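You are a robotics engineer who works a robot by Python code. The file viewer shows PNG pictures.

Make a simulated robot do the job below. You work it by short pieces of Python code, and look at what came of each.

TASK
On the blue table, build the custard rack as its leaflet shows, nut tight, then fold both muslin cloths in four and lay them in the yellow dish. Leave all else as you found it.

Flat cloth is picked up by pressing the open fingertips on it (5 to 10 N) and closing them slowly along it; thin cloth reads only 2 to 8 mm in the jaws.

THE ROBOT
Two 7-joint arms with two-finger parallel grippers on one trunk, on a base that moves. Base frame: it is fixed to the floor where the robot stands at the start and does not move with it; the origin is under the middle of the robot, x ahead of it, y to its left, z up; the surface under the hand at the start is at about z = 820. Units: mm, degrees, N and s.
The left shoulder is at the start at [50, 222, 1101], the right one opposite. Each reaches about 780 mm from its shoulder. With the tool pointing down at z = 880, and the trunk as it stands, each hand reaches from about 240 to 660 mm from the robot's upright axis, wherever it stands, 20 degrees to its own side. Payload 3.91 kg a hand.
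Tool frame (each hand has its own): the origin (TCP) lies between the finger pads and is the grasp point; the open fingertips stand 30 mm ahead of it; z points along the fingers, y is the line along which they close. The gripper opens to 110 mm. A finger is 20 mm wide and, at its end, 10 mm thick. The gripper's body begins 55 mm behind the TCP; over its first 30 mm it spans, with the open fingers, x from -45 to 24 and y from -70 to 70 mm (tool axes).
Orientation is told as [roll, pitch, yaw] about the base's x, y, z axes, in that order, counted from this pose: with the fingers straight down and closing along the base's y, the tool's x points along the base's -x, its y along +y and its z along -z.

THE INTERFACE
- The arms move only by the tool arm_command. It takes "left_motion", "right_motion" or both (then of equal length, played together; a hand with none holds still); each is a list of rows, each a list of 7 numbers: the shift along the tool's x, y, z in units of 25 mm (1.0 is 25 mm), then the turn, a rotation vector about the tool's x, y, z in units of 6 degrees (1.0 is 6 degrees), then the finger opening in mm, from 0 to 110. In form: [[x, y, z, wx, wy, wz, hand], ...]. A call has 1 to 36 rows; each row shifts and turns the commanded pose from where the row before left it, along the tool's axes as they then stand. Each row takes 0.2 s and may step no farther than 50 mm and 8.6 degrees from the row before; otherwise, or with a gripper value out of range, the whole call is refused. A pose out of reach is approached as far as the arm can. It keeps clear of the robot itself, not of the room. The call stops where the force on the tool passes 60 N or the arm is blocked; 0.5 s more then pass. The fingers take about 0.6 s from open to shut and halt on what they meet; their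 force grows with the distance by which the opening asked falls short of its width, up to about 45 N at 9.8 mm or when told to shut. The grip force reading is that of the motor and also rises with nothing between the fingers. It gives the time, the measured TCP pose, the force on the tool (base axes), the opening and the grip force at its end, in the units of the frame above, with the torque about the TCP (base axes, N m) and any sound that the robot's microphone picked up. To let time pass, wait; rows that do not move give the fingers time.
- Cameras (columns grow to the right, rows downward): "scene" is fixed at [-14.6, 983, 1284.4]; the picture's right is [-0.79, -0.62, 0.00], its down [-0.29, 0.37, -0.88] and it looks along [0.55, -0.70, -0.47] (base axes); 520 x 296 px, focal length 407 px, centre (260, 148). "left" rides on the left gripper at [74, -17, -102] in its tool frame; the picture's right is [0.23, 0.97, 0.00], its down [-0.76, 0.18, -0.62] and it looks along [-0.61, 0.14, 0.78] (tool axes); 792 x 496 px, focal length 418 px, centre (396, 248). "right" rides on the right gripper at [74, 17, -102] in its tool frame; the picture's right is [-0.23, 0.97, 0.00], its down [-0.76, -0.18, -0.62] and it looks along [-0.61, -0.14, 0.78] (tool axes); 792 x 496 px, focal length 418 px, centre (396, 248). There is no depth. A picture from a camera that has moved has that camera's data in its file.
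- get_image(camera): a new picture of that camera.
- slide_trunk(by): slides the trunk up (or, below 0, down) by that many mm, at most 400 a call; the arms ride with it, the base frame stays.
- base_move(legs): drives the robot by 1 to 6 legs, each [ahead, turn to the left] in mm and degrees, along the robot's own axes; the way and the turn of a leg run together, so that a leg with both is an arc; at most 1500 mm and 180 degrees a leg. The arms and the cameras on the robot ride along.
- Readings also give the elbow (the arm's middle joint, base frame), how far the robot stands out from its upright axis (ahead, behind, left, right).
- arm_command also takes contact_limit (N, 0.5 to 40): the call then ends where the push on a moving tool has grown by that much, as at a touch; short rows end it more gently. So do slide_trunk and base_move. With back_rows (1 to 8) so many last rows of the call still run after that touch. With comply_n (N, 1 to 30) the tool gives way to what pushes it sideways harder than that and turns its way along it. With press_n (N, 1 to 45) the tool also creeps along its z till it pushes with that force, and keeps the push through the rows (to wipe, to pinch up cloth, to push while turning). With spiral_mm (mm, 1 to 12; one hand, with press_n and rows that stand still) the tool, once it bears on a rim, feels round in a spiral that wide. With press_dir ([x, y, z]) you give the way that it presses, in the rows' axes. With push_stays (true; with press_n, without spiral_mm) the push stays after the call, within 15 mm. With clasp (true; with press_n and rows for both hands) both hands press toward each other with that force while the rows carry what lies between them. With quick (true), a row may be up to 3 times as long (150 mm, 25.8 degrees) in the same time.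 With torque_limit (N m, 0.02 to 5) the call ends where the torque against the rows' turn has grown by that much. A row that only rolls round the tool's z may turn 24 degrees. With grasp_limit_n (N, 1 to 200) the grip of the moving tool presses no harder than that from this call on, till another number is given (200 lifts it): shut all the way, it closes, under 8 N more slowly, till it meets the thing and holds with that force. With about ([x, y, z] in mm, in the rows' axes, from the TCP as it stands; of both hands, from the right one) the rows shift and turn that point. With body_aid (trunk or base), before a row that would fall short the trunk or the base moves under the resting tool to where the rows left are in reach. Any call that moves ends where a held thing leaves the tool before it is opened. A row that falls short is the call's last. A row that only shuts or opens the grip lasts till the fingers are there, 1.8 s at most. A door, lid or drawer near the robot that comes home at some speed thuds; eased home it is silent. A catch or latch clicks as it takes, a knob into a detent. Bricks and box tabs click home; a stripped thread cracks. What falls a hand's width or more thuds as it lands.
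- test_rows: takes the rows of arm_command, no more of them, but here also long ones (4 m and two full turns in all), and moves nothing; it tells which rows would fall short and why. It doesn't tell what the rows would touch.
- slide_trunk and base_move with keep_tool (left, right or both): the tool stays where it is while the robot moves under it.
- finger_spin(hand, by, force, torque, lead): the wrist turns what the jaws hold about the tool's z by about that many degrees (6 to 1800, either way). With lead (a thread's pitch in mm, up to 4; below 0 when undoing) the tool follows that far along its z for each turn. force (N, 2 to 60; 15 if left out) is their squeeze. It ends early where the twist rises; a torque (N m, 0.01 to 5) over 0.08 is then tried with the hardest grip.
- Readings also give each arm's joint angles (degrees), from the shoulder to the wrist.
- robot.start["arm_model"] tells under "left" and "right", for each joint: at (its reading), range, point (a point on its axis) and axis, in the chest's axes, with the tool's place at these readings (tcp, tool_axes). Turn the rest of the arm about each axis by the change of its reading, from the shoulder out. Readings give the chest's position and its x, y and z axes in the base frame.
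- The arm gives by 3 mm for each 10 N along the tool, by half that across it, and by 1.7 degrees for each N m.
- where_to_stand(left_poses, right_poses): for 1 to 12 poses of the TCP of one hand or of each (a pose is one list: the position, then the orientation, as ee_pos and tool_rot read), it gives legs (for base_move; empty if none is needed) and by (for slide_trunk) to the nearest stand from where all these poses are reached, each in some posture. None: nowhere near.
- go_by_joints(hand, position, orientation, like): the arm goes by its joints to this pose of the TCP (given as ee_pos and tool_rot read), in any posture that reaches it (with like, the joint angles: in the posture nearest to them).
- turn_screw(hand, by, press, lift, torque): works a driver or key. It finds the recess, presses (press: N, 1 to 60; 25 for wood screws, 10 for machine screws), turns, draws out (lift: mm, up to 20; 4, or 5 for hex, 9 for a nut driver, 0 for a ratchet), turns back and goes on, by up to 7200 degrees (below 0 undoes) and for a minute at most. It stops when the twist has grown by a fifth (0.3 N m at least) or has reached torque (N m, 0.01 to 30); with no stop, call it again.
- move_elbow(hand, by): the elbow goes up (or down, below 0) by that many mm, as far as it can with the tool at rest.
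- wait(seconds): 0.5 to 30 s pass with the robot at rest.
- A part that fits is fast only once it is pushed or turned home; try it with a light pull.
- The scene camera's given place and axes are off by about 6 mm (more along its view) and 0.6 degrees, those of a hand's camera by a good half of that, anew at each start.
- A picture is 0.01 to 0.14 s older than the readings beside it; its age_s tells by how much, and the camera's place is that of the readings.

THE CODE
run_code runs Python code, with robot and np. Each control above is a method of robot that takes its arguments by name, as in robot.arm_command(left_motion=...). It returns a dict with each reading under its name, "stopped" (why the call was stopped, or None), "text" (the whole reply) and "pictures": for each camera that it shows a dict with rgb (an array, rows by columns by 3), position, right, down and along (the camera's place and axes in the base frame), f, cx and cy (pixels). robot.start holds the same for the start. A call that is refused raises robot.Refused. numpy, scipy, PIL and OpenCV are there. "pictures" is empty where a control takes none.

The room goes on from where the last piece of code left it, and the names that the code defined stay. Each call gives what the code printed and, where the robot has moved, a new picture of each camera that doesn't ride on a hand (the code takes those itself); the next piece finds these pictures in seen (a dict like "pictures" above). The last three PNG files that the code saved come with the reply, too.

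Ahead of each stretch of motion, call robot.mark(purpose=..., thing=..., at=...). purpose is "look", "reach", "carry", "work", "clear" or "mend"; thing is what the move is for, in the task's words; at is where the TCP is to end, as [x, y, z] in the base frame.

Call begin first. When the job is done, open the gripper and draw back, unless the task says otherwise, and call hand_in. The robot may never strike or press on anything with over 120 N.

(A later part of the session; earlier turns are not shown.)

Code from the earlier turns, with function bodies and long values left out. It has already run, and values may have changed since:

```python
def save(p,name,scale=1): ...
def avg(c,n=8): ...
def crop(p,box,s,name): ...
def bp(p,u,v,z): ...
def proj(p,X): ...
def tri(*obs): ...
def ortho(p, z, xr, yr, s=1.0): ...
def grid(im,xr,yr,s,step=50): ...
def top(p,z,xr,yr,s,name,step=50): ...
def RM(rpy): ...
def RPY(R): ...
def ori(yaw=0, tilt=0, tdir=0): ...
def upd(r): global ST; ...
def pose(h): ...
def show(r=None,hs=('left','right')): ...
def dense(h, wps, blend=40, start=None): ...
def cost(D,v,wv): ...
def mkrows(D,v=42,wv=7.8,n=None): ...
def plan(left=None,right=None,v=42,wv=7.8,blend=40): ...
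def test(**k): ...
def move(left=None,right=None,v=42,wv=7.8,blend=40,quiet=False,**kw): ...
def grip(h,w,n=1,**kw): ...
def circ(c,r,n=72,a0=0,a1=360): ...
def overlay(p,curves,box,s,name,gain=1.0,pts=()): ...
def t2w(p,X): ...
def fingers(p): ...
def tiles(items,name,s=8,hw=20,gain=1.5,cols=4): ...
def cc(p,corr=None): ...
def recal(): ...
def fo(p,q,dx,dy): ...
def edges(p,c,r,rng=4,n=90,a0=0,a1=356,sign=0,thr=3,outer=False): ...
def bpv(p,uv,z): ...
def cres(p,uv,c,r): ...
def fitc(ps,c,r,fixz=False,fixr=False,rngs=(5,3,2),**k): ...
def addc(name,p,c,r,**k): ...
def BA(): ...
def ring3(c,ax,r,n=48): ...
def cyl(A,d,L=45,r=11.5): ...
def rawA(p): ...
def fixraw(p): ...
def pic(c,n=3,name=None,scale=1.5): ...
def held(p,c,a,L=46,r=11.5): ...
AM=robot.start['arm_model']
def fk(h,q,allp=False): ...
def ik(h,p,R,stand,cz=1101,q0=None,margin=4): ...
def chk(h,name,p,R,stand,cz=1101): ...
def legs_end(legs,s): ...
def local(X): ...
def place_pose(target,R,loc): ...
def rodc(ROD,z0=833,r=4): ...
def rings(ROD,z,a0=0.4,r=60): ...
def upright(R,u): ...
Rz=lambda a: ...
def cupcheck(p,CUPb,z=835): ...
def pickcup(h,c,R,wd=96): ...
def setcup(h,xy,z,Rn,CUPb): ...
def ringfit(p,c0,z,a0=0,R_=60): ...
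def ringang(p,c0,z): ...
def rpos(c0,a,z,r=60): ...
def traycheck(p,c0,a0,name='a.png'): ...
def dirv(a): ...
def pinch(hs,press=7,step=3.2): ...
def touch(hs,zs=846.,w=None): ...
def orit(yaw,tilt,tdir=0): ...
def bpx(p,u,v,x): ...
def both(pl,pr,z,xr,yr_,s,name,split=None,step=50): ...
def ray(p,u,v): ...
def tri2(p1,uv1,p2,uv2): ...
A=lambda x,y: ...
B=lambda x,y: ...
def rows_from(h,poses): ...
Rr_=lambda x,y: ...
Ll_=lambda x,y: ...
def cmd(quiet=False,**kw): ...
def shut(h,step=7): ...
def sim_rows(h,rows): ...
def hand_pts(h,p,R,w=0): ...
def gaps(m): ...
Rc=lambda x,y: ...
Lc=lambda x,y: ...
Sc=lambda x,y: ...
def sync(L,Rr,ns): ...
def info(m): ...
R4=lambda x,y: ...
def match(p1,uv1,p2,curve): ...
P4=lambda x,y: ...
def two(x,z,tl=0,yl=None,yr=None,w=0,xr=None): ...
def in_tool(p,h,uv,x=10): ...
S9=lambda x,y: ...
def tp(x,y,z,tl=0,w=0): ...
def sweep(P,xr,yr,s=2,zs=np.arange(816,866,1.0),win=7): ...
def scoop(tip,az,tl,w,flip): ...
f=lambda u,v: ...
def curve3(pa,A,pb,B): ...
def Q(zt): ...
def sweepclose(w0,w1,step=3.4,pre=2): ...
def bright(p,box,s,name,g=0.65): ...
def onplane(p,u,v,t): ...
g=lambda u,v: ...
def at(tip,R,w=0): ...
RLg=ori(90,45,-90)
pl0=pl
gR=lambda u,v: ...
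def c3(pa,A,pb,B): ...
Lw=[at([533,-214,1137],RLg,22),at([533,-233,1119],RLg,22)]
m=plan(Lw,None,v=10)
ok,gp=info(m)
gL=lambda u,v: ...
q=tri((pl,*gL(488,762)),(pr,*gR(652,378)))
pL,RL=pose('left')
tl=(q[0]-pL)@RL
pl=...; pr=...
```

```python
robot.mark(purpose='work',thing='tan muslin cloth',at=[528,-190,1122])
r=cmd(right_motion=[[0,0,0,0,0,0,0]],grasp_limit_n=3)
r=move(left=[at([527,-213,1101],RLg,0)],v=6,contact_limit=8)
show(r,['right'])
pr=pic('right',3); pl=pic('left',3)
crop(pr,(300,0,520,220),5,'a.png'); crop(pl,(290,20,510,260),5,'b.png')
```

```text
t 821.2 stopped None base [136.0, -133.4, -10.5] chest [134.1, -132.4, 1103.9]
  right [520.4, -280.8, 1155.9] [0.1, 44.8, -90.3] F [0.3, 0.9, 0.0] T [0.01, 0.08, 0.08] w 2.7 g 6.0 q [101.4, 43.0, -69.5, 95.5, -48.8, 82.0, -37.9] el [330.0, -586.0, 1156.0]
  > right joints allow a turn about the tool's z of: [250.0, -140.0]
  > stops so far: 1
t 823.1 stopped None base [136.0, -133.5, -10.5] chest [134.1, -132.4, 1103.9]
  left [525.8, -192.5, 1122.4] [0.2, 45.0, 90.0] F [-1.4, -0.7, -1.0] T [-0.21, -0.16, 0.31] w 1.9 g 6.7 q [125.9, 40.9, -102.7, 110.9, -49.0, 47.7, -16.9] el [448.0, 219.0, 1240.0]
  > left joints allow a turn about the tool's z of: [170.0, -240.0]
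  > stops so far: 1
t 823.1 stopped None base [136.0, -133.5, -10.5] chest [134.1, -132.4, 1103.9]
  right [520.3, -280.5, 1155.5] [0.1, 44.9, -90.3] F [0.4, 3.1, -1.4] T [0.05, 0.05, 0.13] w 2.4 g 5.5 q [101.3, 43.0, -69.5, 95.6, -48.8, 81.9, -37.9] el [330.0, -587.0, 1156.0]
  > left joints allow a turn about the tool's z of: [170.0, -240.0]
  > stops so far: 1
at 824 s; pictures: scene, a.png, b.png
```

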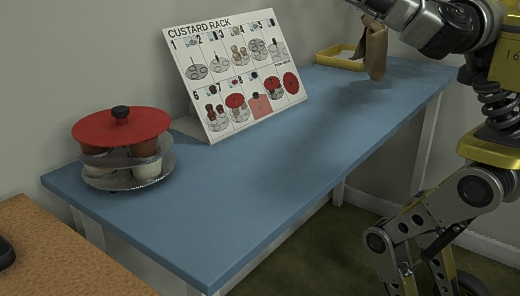

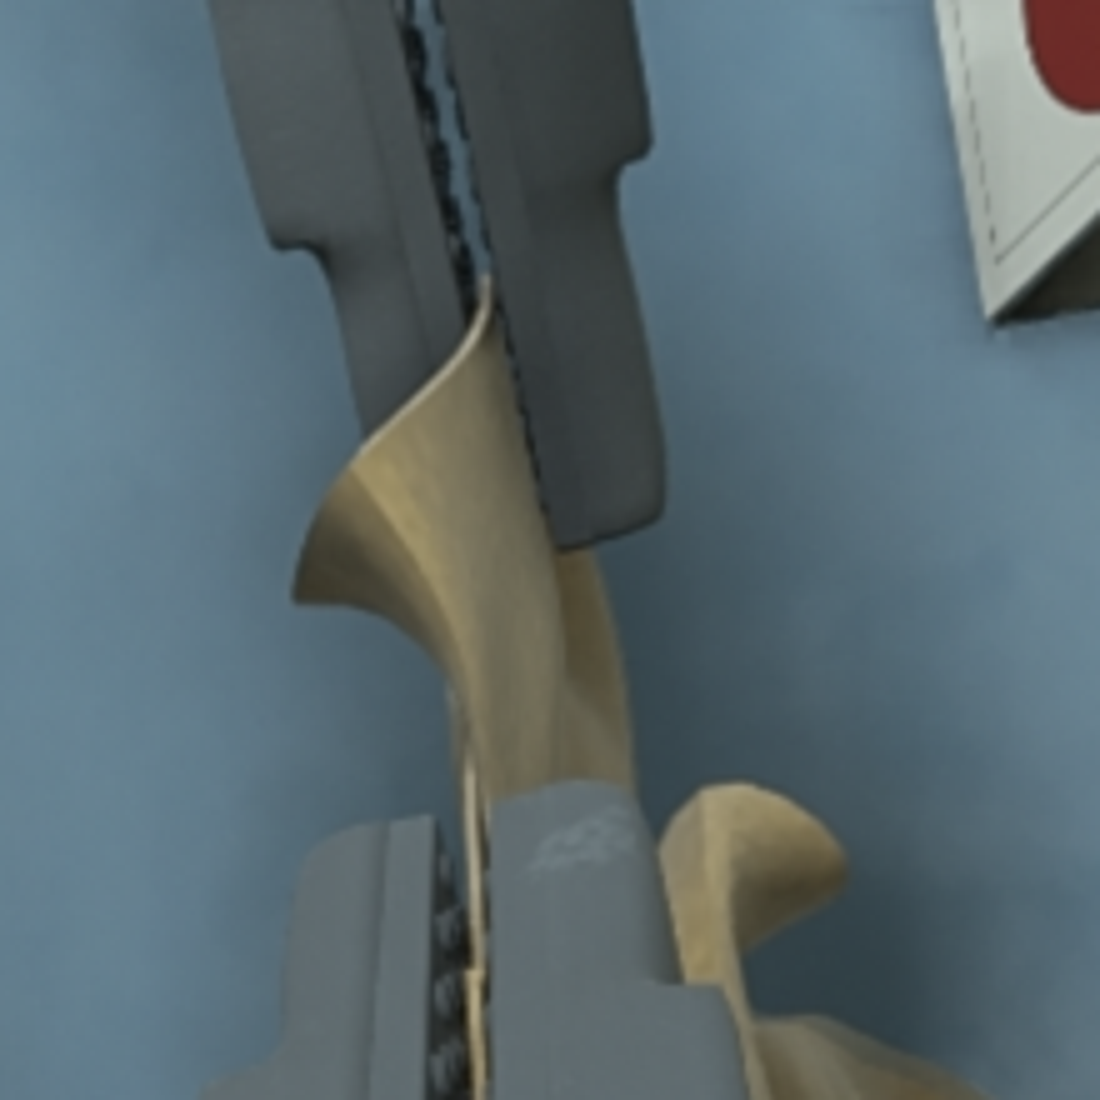

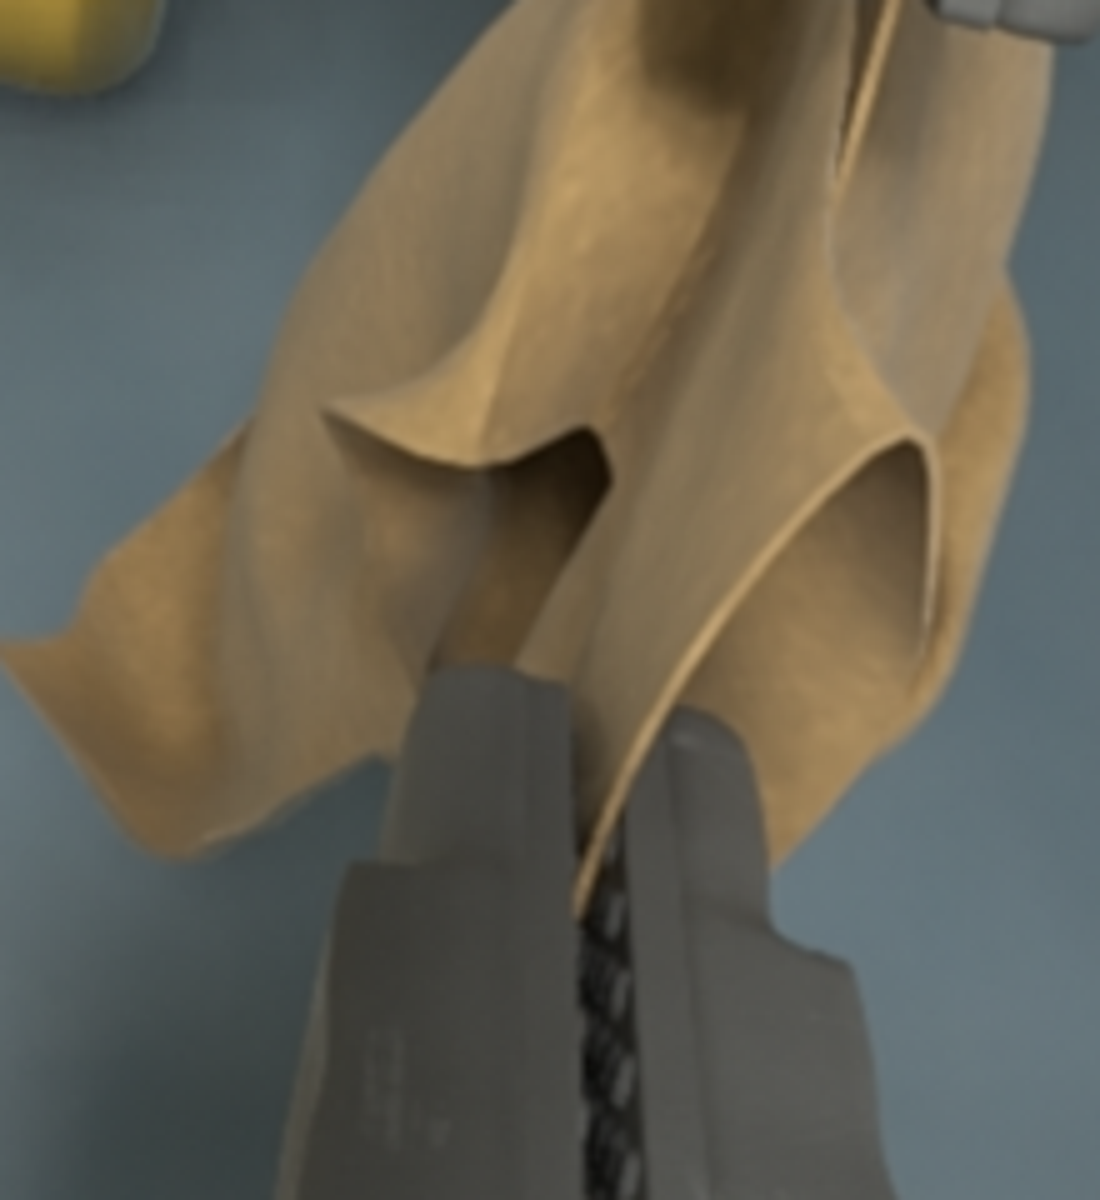

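```python
r=move(left=[at([527,-192,1088],RLg,0)],v=6,contact_limit=8)
show(r,['right'])
pr=pic('right',3); pl=pic('left',3)
crop(pr,(300,0,520,260),4,'a.png'); crop(pl,(270,0,510,260),4,'b.png')
```

```text
t 826.2 stopped None base [136.0, -133.5, -10.5] chest [134.1, -132.4, 1103.9]
  left [527.4, -169.9, 1109.0] [0.2, 44.9, 90.1] F [-0.3, 1.1, -2.5] T [-0.08, -0.04, 0.22] w 1.9 g 6.2 q [124.8, 45.5, -103.4, 113.8, -50.1, 48.2, -18.7] el [441.0, 239.0, 1227.0]
  > left joints allow a turn about the tool's z of: [160.0, -240.0]
  > stops so far: 1
t 826.2 stopped None base [136.0, -133.5, -10.5] chest [134.1, -132.4, 1103.9]
  right [520.2, -281.4, 1156.2] [0.1, 44.8, -90.3] F [0.0, 1.1, -0.4] T [0.02, 0.14, 0.11] w 2.4 g 4.8 q [101.4, 43.0, -69.5, 95.5, -48.7, 82.1, -37.9] el [330.0, -587.0, 1156.0]
  > left joints allow a turn about the tool's z of: [160.0, -240.0]
  > stops so far: 1
at 827 s; pictures: scene, a.png, b.png
```

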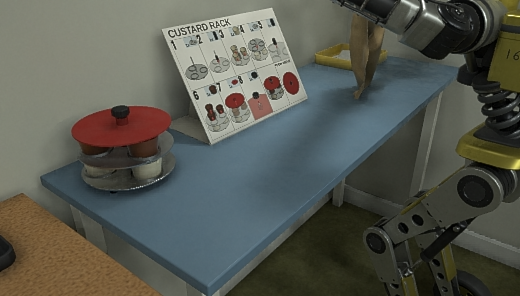

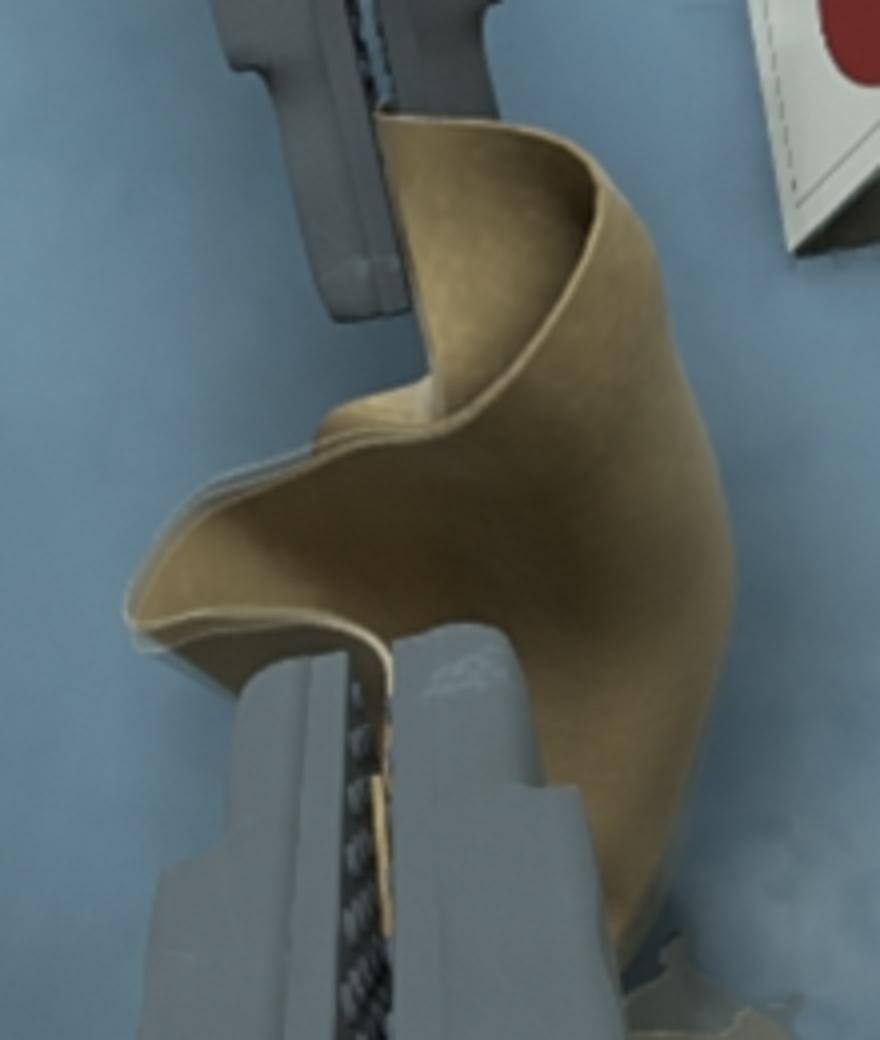

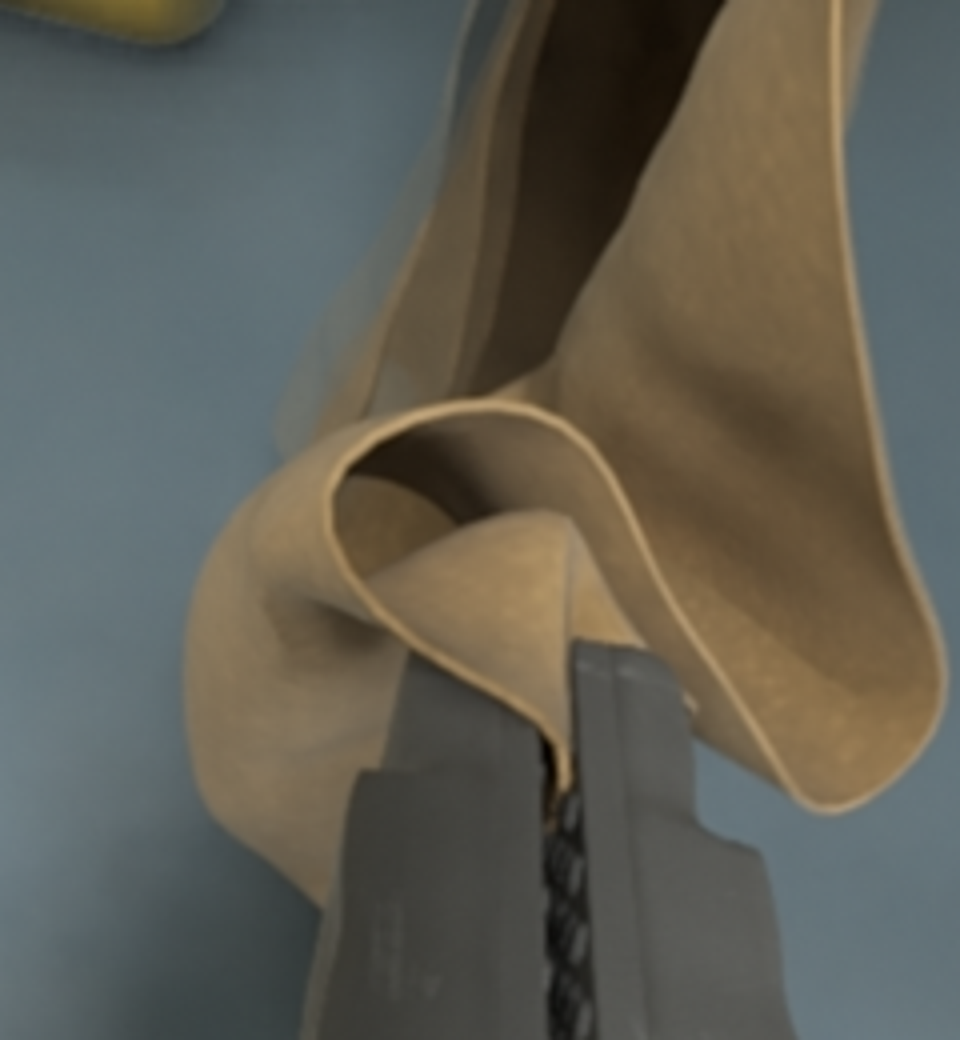

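```python
robot.mark(purpose='carry',thing='tan muslin cloth',at=[550,-130,1185])
r=cmd(right_motion=[[0,0,0,0,0,0,0]],grasp_limit_n=200)
m=plan([at([550,-140,1155],ori(90,15,-90))],[at([550,-360,1155],ori(-90,35,90))],v=16); ok,gp=info(m)
if ok and gp>15: cmd(**m)
pr=pic('right',2,'r.png',1.3); pl=pic('left',2,'l.png',1.3); ps=pic('scene',3); crop(ps,(290,0,450,130),6,'s.png')
```

```text
t 827.9 stopped None base [136.0, -133.4, -10.5] chest [134.1, -132.4, 1103.9]
  right [520.3, -281.3, 1156.2] [0.1, 44.8, -90.4] F [0.0, 1.1, -0.4] T [0.03, 0.14, 0.09] w 1.9 g 44.8 q [101.4, 43.0, -69.5, 95.5, -48.7, 82.1, -37.9] el [330.0, -587.0, 1156.0]
  > right joints allow a turn about the tool's z of: [250.0, -140.0]
  > stops so far: 1
tips [ 93 111 130 151 173 195 212 220]
gap 80.0 step [(13, np.float64(4.5)), (15, np.float64(1.5))]
every row is in reach
t 830.2 stopped None base [136.0, -133.4, -10.5] chest [134.1, -132.3, 1103.9]
  left [549.9, -132.1, 1184.1] [-0.4, 15.0, 90.0] F [-1.8, 1.1, -1.7] T [-0.12, -0.22, 0.09] w 1.9 g 7.0 q [137.3, 29.4, -104.6, 88.3, -44.4, 87.3, -21.6] el [429.0, 171.0, 1298.0]
  right [550.7, -377.0, 1179.0] [-0.2, 35.3, -89.8] F [1.0, 2.3, 0.2] T [-0.34, 0.53, 0.08] w 1.9 g 44.9 q [106.6, 41.9, -70.3, 76.1, -52.4, 102.5, -49.9] el [329.0, -582.0, 1177.0]
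  > left joints allow a turn about the tool's z of: [160.0, -220.0]
  > right joints allow a turn about the tool's z of: [250.0, -130.0]
  > stops so far: 1
at 832 s; pictures: scene, r.png, l.png, s.png
```

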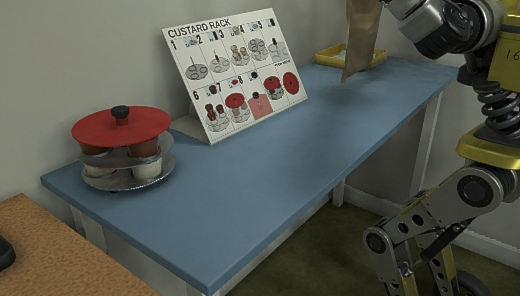

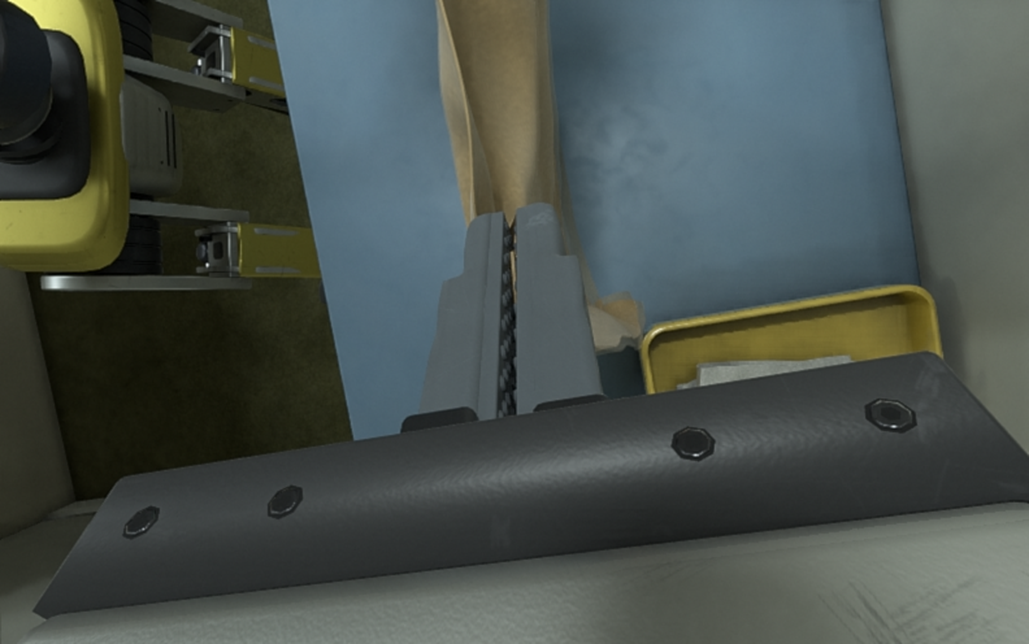

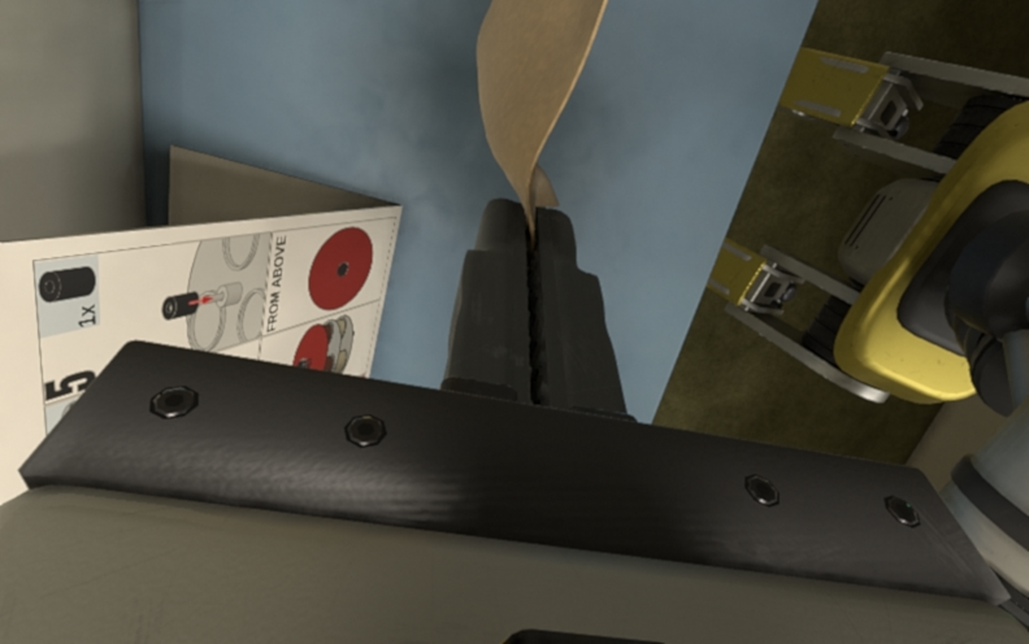

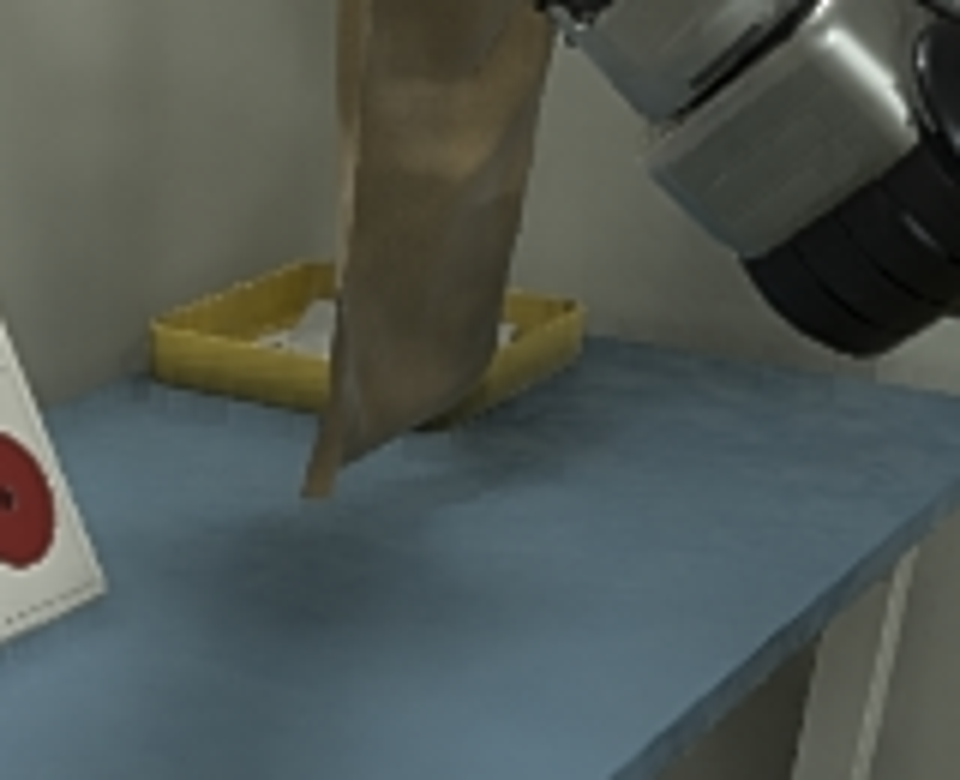

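```python
m=plan([at([550,-122,1155],ori(90,12,-90))],[at([550,-372,1155],ori(-90,35,90))],v=5); ok,gp=info(m)
if ok: cmd(**m,contact_limit=5)
pr=pic('right',2,'r.png',1.3); pl=pic('left',2,'l.png',1.3); ps=pic('scene',3); crop(ps,(290,0,450,130),6,'s.png')
```

```text
tips [225 233 241 247 250]
gap 151.0 step [(4, np.float64(0.8)), (3, np.float64(0.1))]
every row is in reach
t 833.1 stopped None base [136.0, -133.4, -10.5] chest [134.0, -132.4, 1103.9]
  left [550.1, -116.3, 1184.1] [0.1, 11.9, 90.1] F [0.1, -0.8, -1.2] T [0.06, 0.05, 0.15] w 1.9 g 6.5 q [137.8, 30.0, -105.2, 88.1, -44.9, 90.8, -22.4] el [427.0, 174.0, 1299.0]
  right [549.8, -389.4, 1179.8] [0.2, 35.0, -90.1] F [0.9, 2.5, -0.8] T [-0.05, 0.37, 0.22] w 1.9 g 45.1 q [106.7, 43.0, -70.1, 75.6, -52.8, 103.5, -50.8] el [324.0, -585.0, 1177.0]
  > left joints allow a turn about the tool's z of: [160.0, -220.0]
  > right joints allow a turn about the tool's z of: [250.0, -120.0]
  > stops so far: 1
at 835 s; pictures: scene, r.png, l.png, s.png
```

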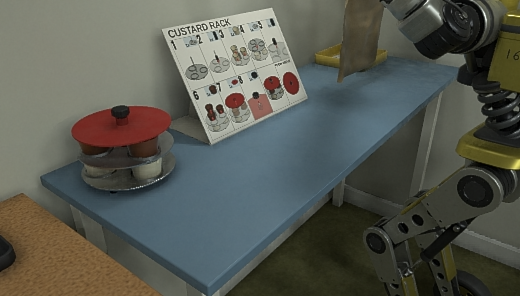

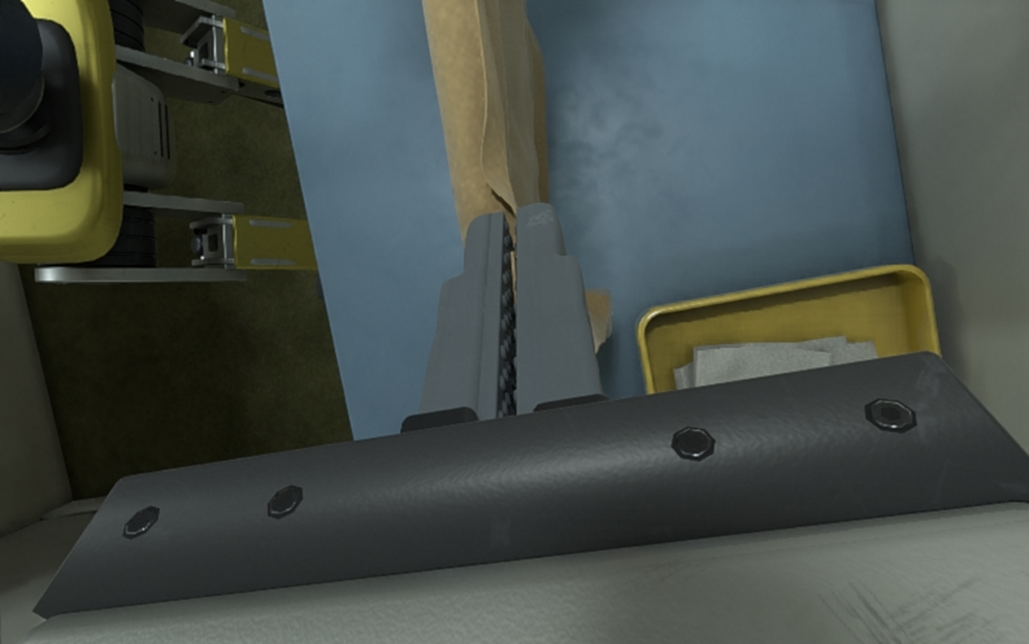

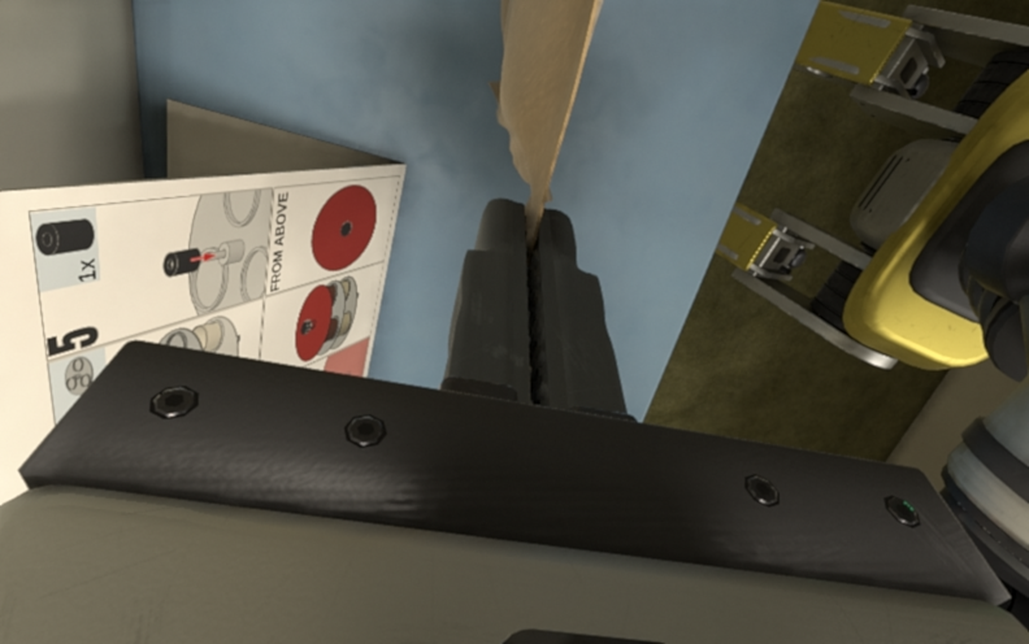

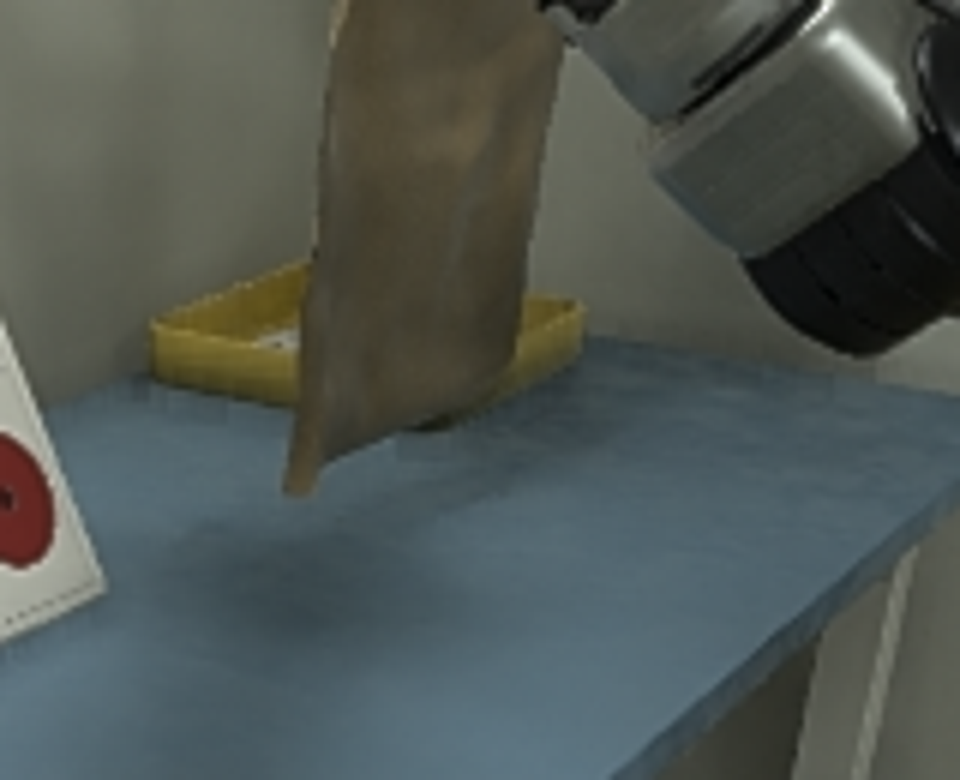

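```python
pr=pic('right',6); crop(pr,(420,170,700,320),4,'a.png')
ps=pic('scene',8); crop(ps,(325,0,395,95),10,'s.png')
def onx(p,u,v,x):
    o,d=ray(p,u,v); return o+d*(x-o[0])/d[0]
for uv in [(290+285/6,492/6),(290+312/6,495/6),(290+515/6,360/6),(290+528/6,300/6)]: print(onx(ps,*uv,550).round())
```

```text
[ 550. -123.  874.]
[ 550. -155.  864.]
[ 550. -406.  880.]
[ 550. -414.  915.]
at 835 s; pictures: a.png, s.png
```

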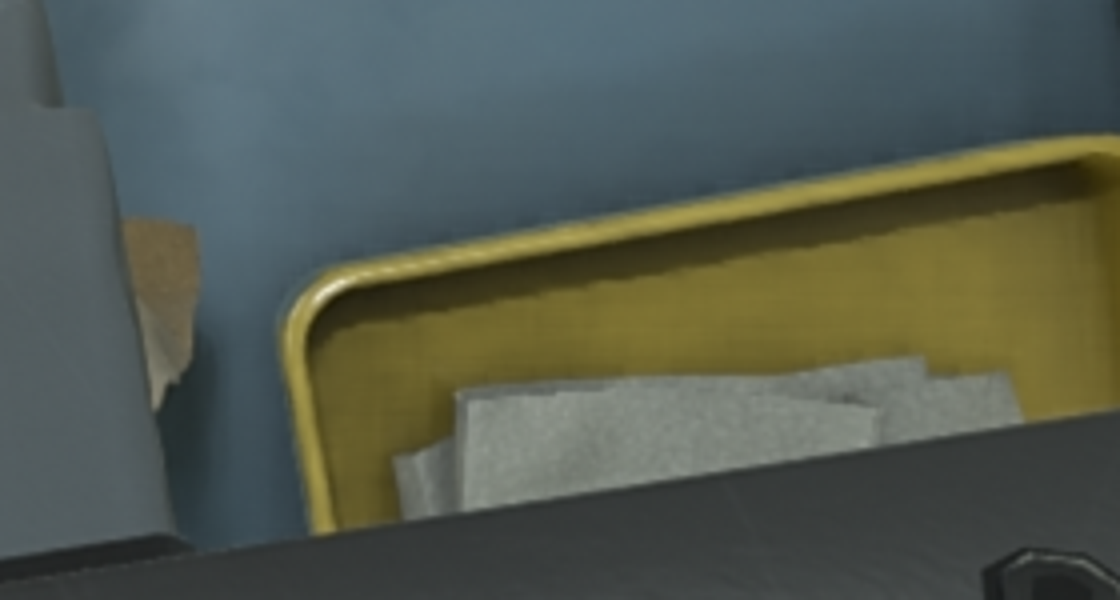

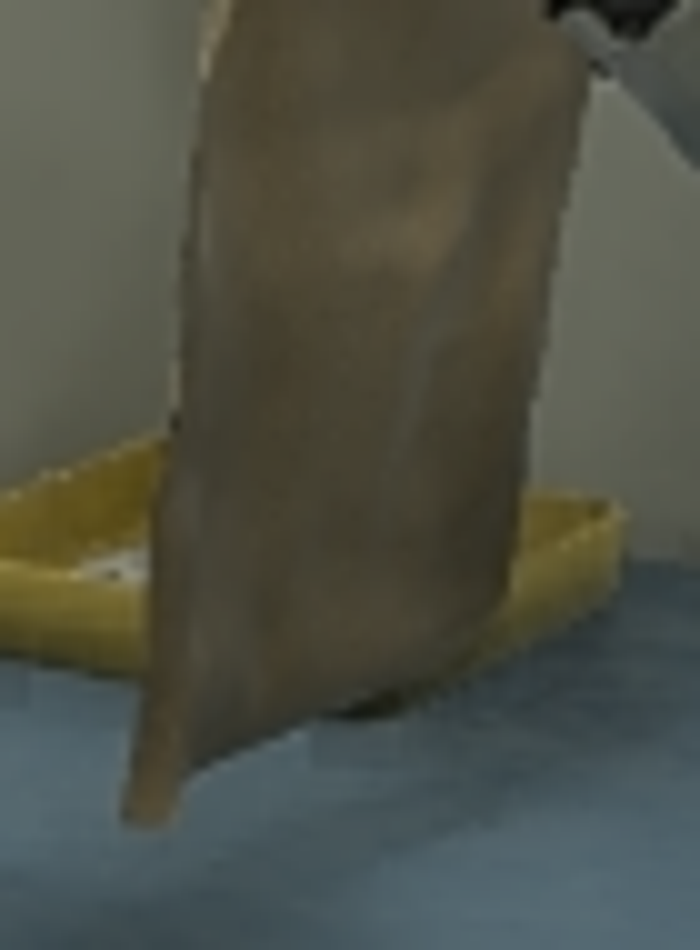

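```python
def pair(x,z,tl=12,tr=25,yl=-112,yr=-362,w=0,xr=None,zr=None,yawl=90,yawr=-90):
    return at([x,yl,z],ori(yawl,tl,-90),w),at([x if xr is None else xr,yr,z if zr is None else zr],ori(yawr,tr,90),w)
robot.mark(purpose='work',thing='tan muslin cloth',at=[400,-112,980])
P=[pair(562,1122,12,33,-116,-366,zr=1118),pair(492,1048,12,28,zr=1044),pair(400,952,12,22,zr=948)]
m=sync([p[0] for p in P],[p[1] for p in P],[4,6,8]); ok,gp=info(m)
if ok and gp>15: cmd(**m)
pr=pic('right',4,'r.png',1.3); pl=pic('left',4,'l.png',1.3); ps=pic('scene',5); crop(ps,(290,0,450,130),6,'s.png')
```

```text
tips [250 250 250 250 250 250 250 250 250 250 250 250 250 250 250 250 250 250]
gap 135.0 step [(17, np.float64(0.0)), (17, np.float64(0.9))]
every row is in reach
t 838.7 stopped None base [136.0, -133.5, -10.5] chest [134.2, -132.3, 1104.5]
  left [398.5, -105.8, 982.3] [0.0, 11.9, 90.1] F [-1.3, 0.7, 0.0] T [0.05, -0.07, 0.17] w 1.9 g 6.5 q [135.5, 35.1, -116.2, 140.6, -65.8, 53.9, 12.8] el [433.0, 198.0, 1279.0]
  right [400.0, -373.8, 975.7] [-0.1, 22.2, -90.1] F [1.1, 2.5, 0.8] T [-0.14, 0.18, 0.08] w 1.9 g 44.7 q [88.7, 71.7, -77.6, 132.0, -68.6, 81.4, -39.6] el [204.0, -652.0, 1106.0]
  > left joints allow a turn about the tool's z of: [190.0, -210.0]
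  > right joints allow a turn about the tool's z of: [210.0, -130.0]
  > stops so far: 1
at 839 s; pictures: scene, r.png, l.png, s.png
```

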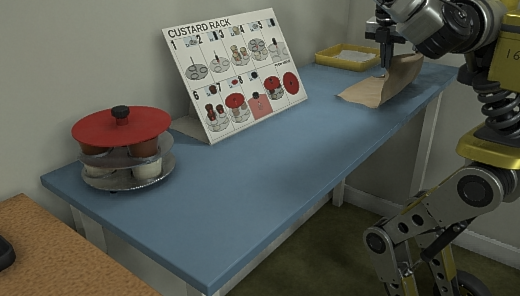

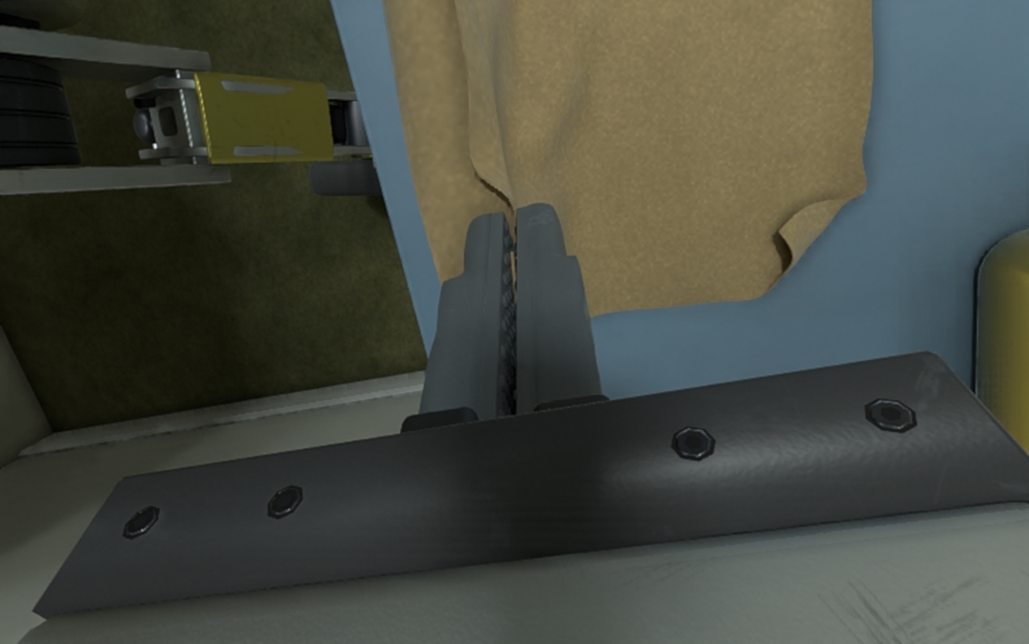

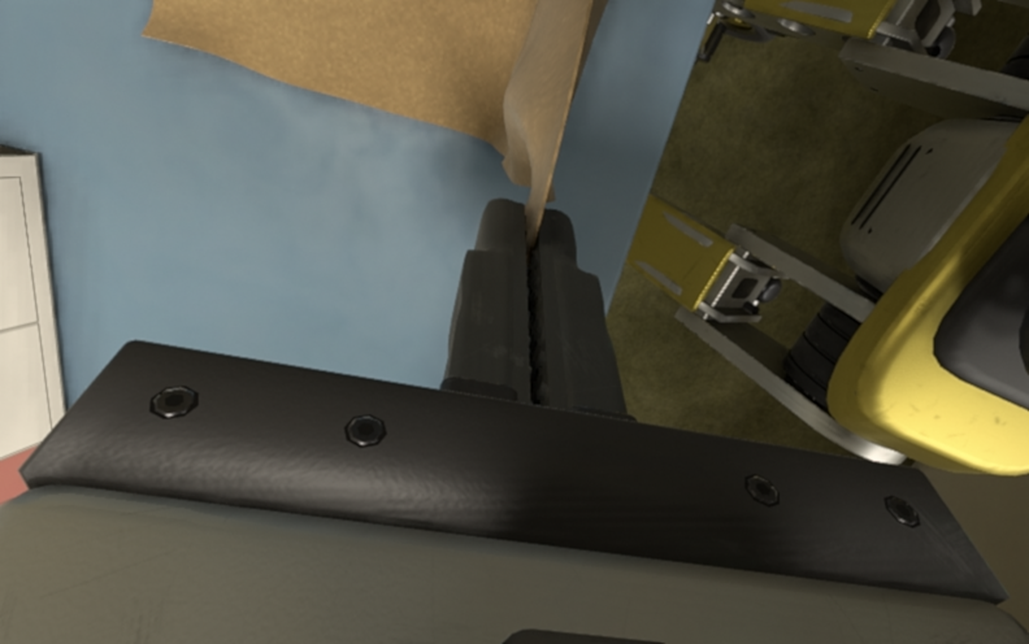

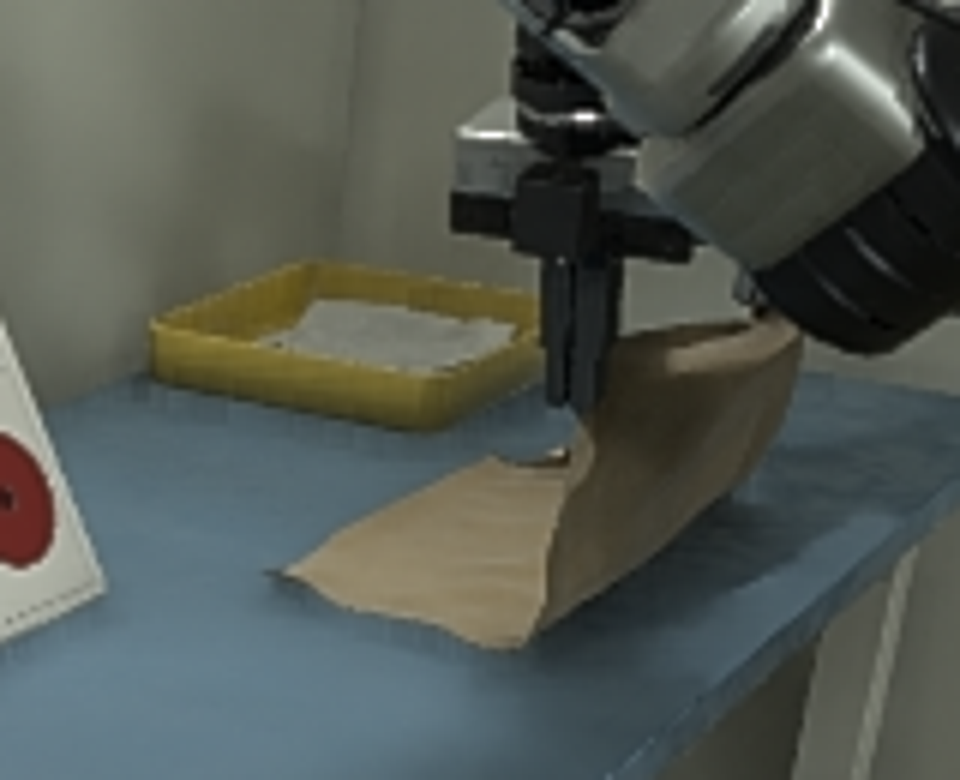

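```python
top(pr,821,(370,620),(-440,-250),4,'a.png',step=20); top(pl,821,(370,620),(-200,-40),4,'b.png',step=20)
pr=pic('right',10); crop(pr,(560,110,700,250),7,'c.png')
```

```text
at 839 s; pictures: a.png, b.png, c.png
```

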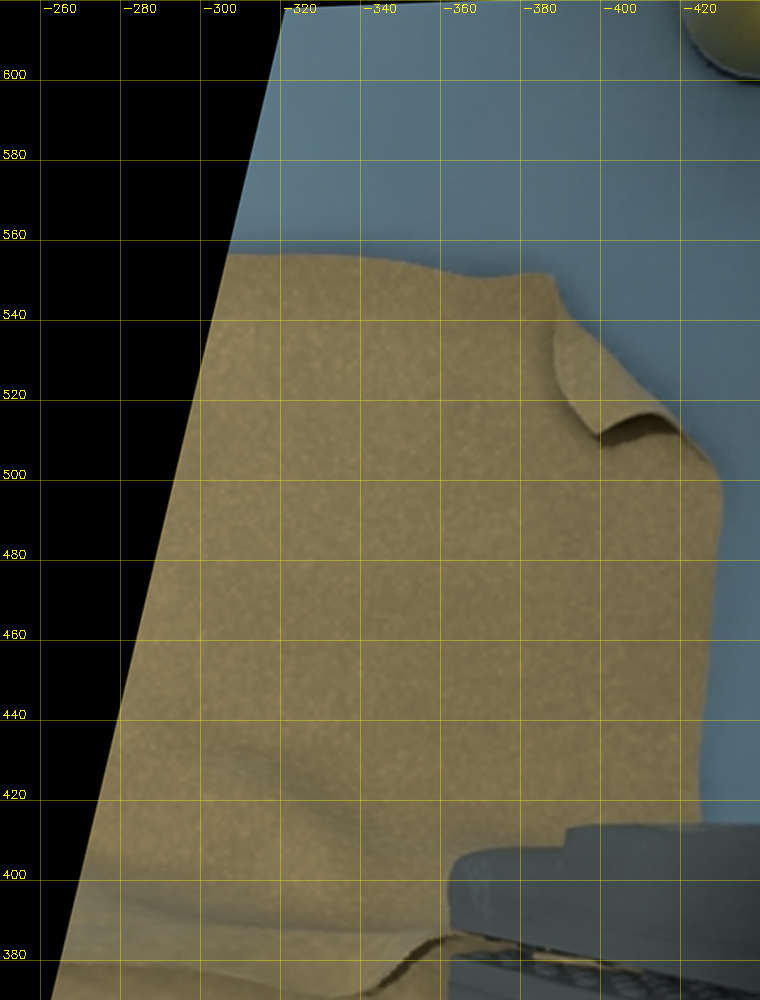

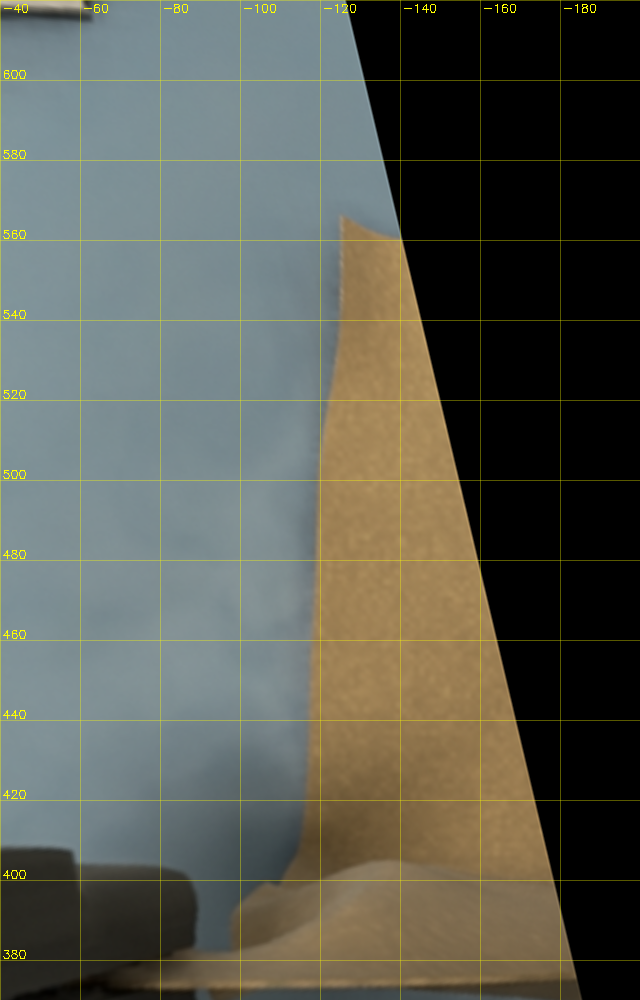

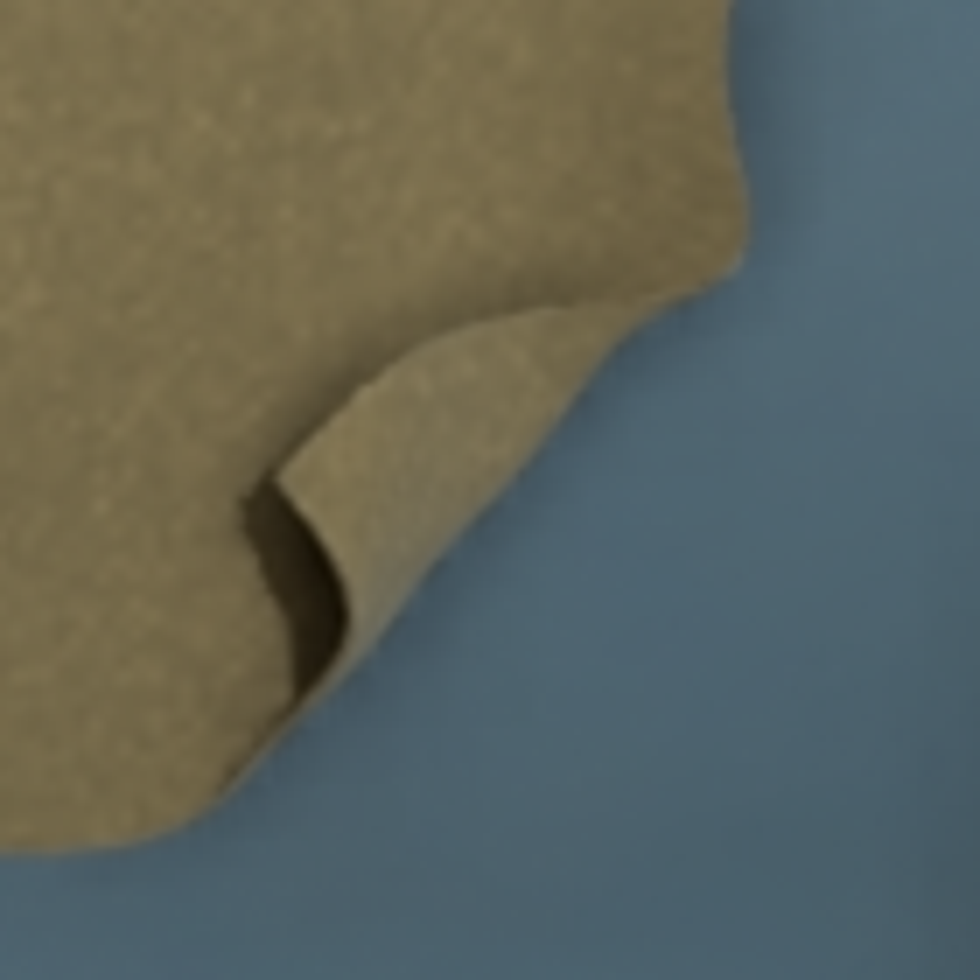

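```python
P=[pair(520,1075,12,25,-108,-358,zr=1071),pair(640,1138,8,25,-70,-320,zr=1134),pair(656,1122,8,25,-67,-317,zr=1118)]
m1=sync([p[0] for p in P],[p[1] for p in P],[7,6,3]); ok,gp=info(m1)
P2=[pair(586,1048,8,25,-67,-317,zr=1044),pair(494,952,8,22,-67,-317,zr=948),pair(412,868,5,18,-67,-317,zr=864),pair(385,845,5,15,-68,-317,xr=370,zr=826)]
m2=sync([p[0] for p in P+P2],[p[1] for p in P+P2],[7,6,3,5,6,5,4]); ok,gp=info(m2)
print(AM['left']['range'])
```

```text
tips [250 250 250 250 250 250 250 250 250 250 250 250 250 250 250 250]
gap 134.0 step [(25, np.float64(0.7)), (25, np.float64(0.4))]
every row is in reach
tips [250 250 250 250 250 250 250 250 250 250 250 250 250 250 250 250 250 250 250 250 250 250 250 250 250 250 250 250 250 250 250 250 250 250 250 250]
gap 102.0 step [(25, np.float64(0.7)), (25, np.float64(0.8))]
left hand would fall short: row 35, 36 (row 35: joint 4 at its end (1 is at the shoulder); short by 10.0 mm and 0.0 degrees; the last pose is in reach with the trunk moved by 50.0 mm; with body_aid the robot looks for a place from which the rows are in reach)
[[-66.0, 170.0], [-23.0, 147.0], [-147.0, 147.0], [2.0, 144.0], [-164.0, 164.0], [-115.0, 115.0], [-172.0, 172.0]]
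at 839 s; pictures: scene
```

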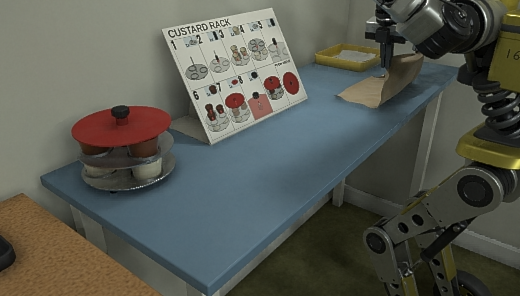

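```python
robot.mark(purpose='mend',thing='tan muslin cloth',at=[370,-322,856])
cmd(**m1)
P2=[pair(586,1048,8,25,-67,-317,zr=1044),pair(494,952,5,22,-67,-317,zr=948),pair(430,886,2,18,-68,-317,xr=420,zr=872),pair(408,866,0,15,-70,-314,xr=372,zr=828)]
m2=sync([p[0] for p in P2],[p[1] for p in P2],[5,6,5,4]); ok,gp=info(m2)
if ok and gp>15: cmd(**m2)
pr=pic('right',4,'r.png',1.3); pl=pic('left',4,'l.png',1.3); ps=pic('scene',5); crop(ps,(280,20,440,140),6,'s.png')
```

```text
t 842.6 stopped None base [136.0, -133.5, -10.5] chest [134.0, -132.4, 1103.8]
  left [657.1, -61.9, 1150.9] [0.0, 8.2, 89.9] F [-1.8, -0.1, -1.3] T [-0.08, -0.23, 0.23] w 1.9 g 6.7 q [129.1, 28.3, -110.6, 68.7, -52.7, 95.9, -41.3] el [457.0, 161.1, 1269.0]
  right [655.7, -327.8, 1144.9] [-0.1, 24.6, -90.0] F [-0.2, 1.4, 0.9] T [-0.2, 0.04, -0.02] w 1.9 g 44.9 q [107.6, 16.3, -76.4, 44.1, -67.1, 105.2, -62.5] el [403.0, -474.0, 1196.0]
  > left joints allow a turn about the tool's z of: [130.0, -230.0]
  > right joints allow a turn about the tool's z of: [240.0, -110.0]
  > stops so far: 1
tips [249 250 250 250 250 250 250 250 250 250 250 250 250 250 250 249 249 249 249 250]
gap 88.0 step [(23, np.float64(0.6)), (23, np.float64(0.8))]
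every row is in reach
t 847.1 stopped None base [136.0, -133.4, -10.5] chest [134.0, -132.4, 1105.0]
  left [407.0, -70.6, 896.6] [0.3, 0.1, 90.2] F [-2.1, 0.4, -0.9] T [0.01, -0.12, 0.05] w 1.9 g 7.4 q [123.3, 29.0, -126.2, 140.2, -83.3, 56.6, 20.4] el [473.0, 164.0, 1242.0]
  right [372.0, -321.7, 857.1] [0.3, 15.4, -89.9] F [2.4, 1.9, 2.1] T [-0.16, 0.31, 0.25] w 1.9 g 45.3 q [77.6, 60.8, -93.8, 140.2, -99.8, 70.8, -21.4] el [254.0, -635.0, 1069.0]
  > left joints allow a turn about the tool's z of: [190.0, -170.0]
  > right joints allow a turn about the tool's z of: [190.0, -150.0]
  > stops so far: 1
at 847 s; pictures: scene, r.png, l.png, s.png
```

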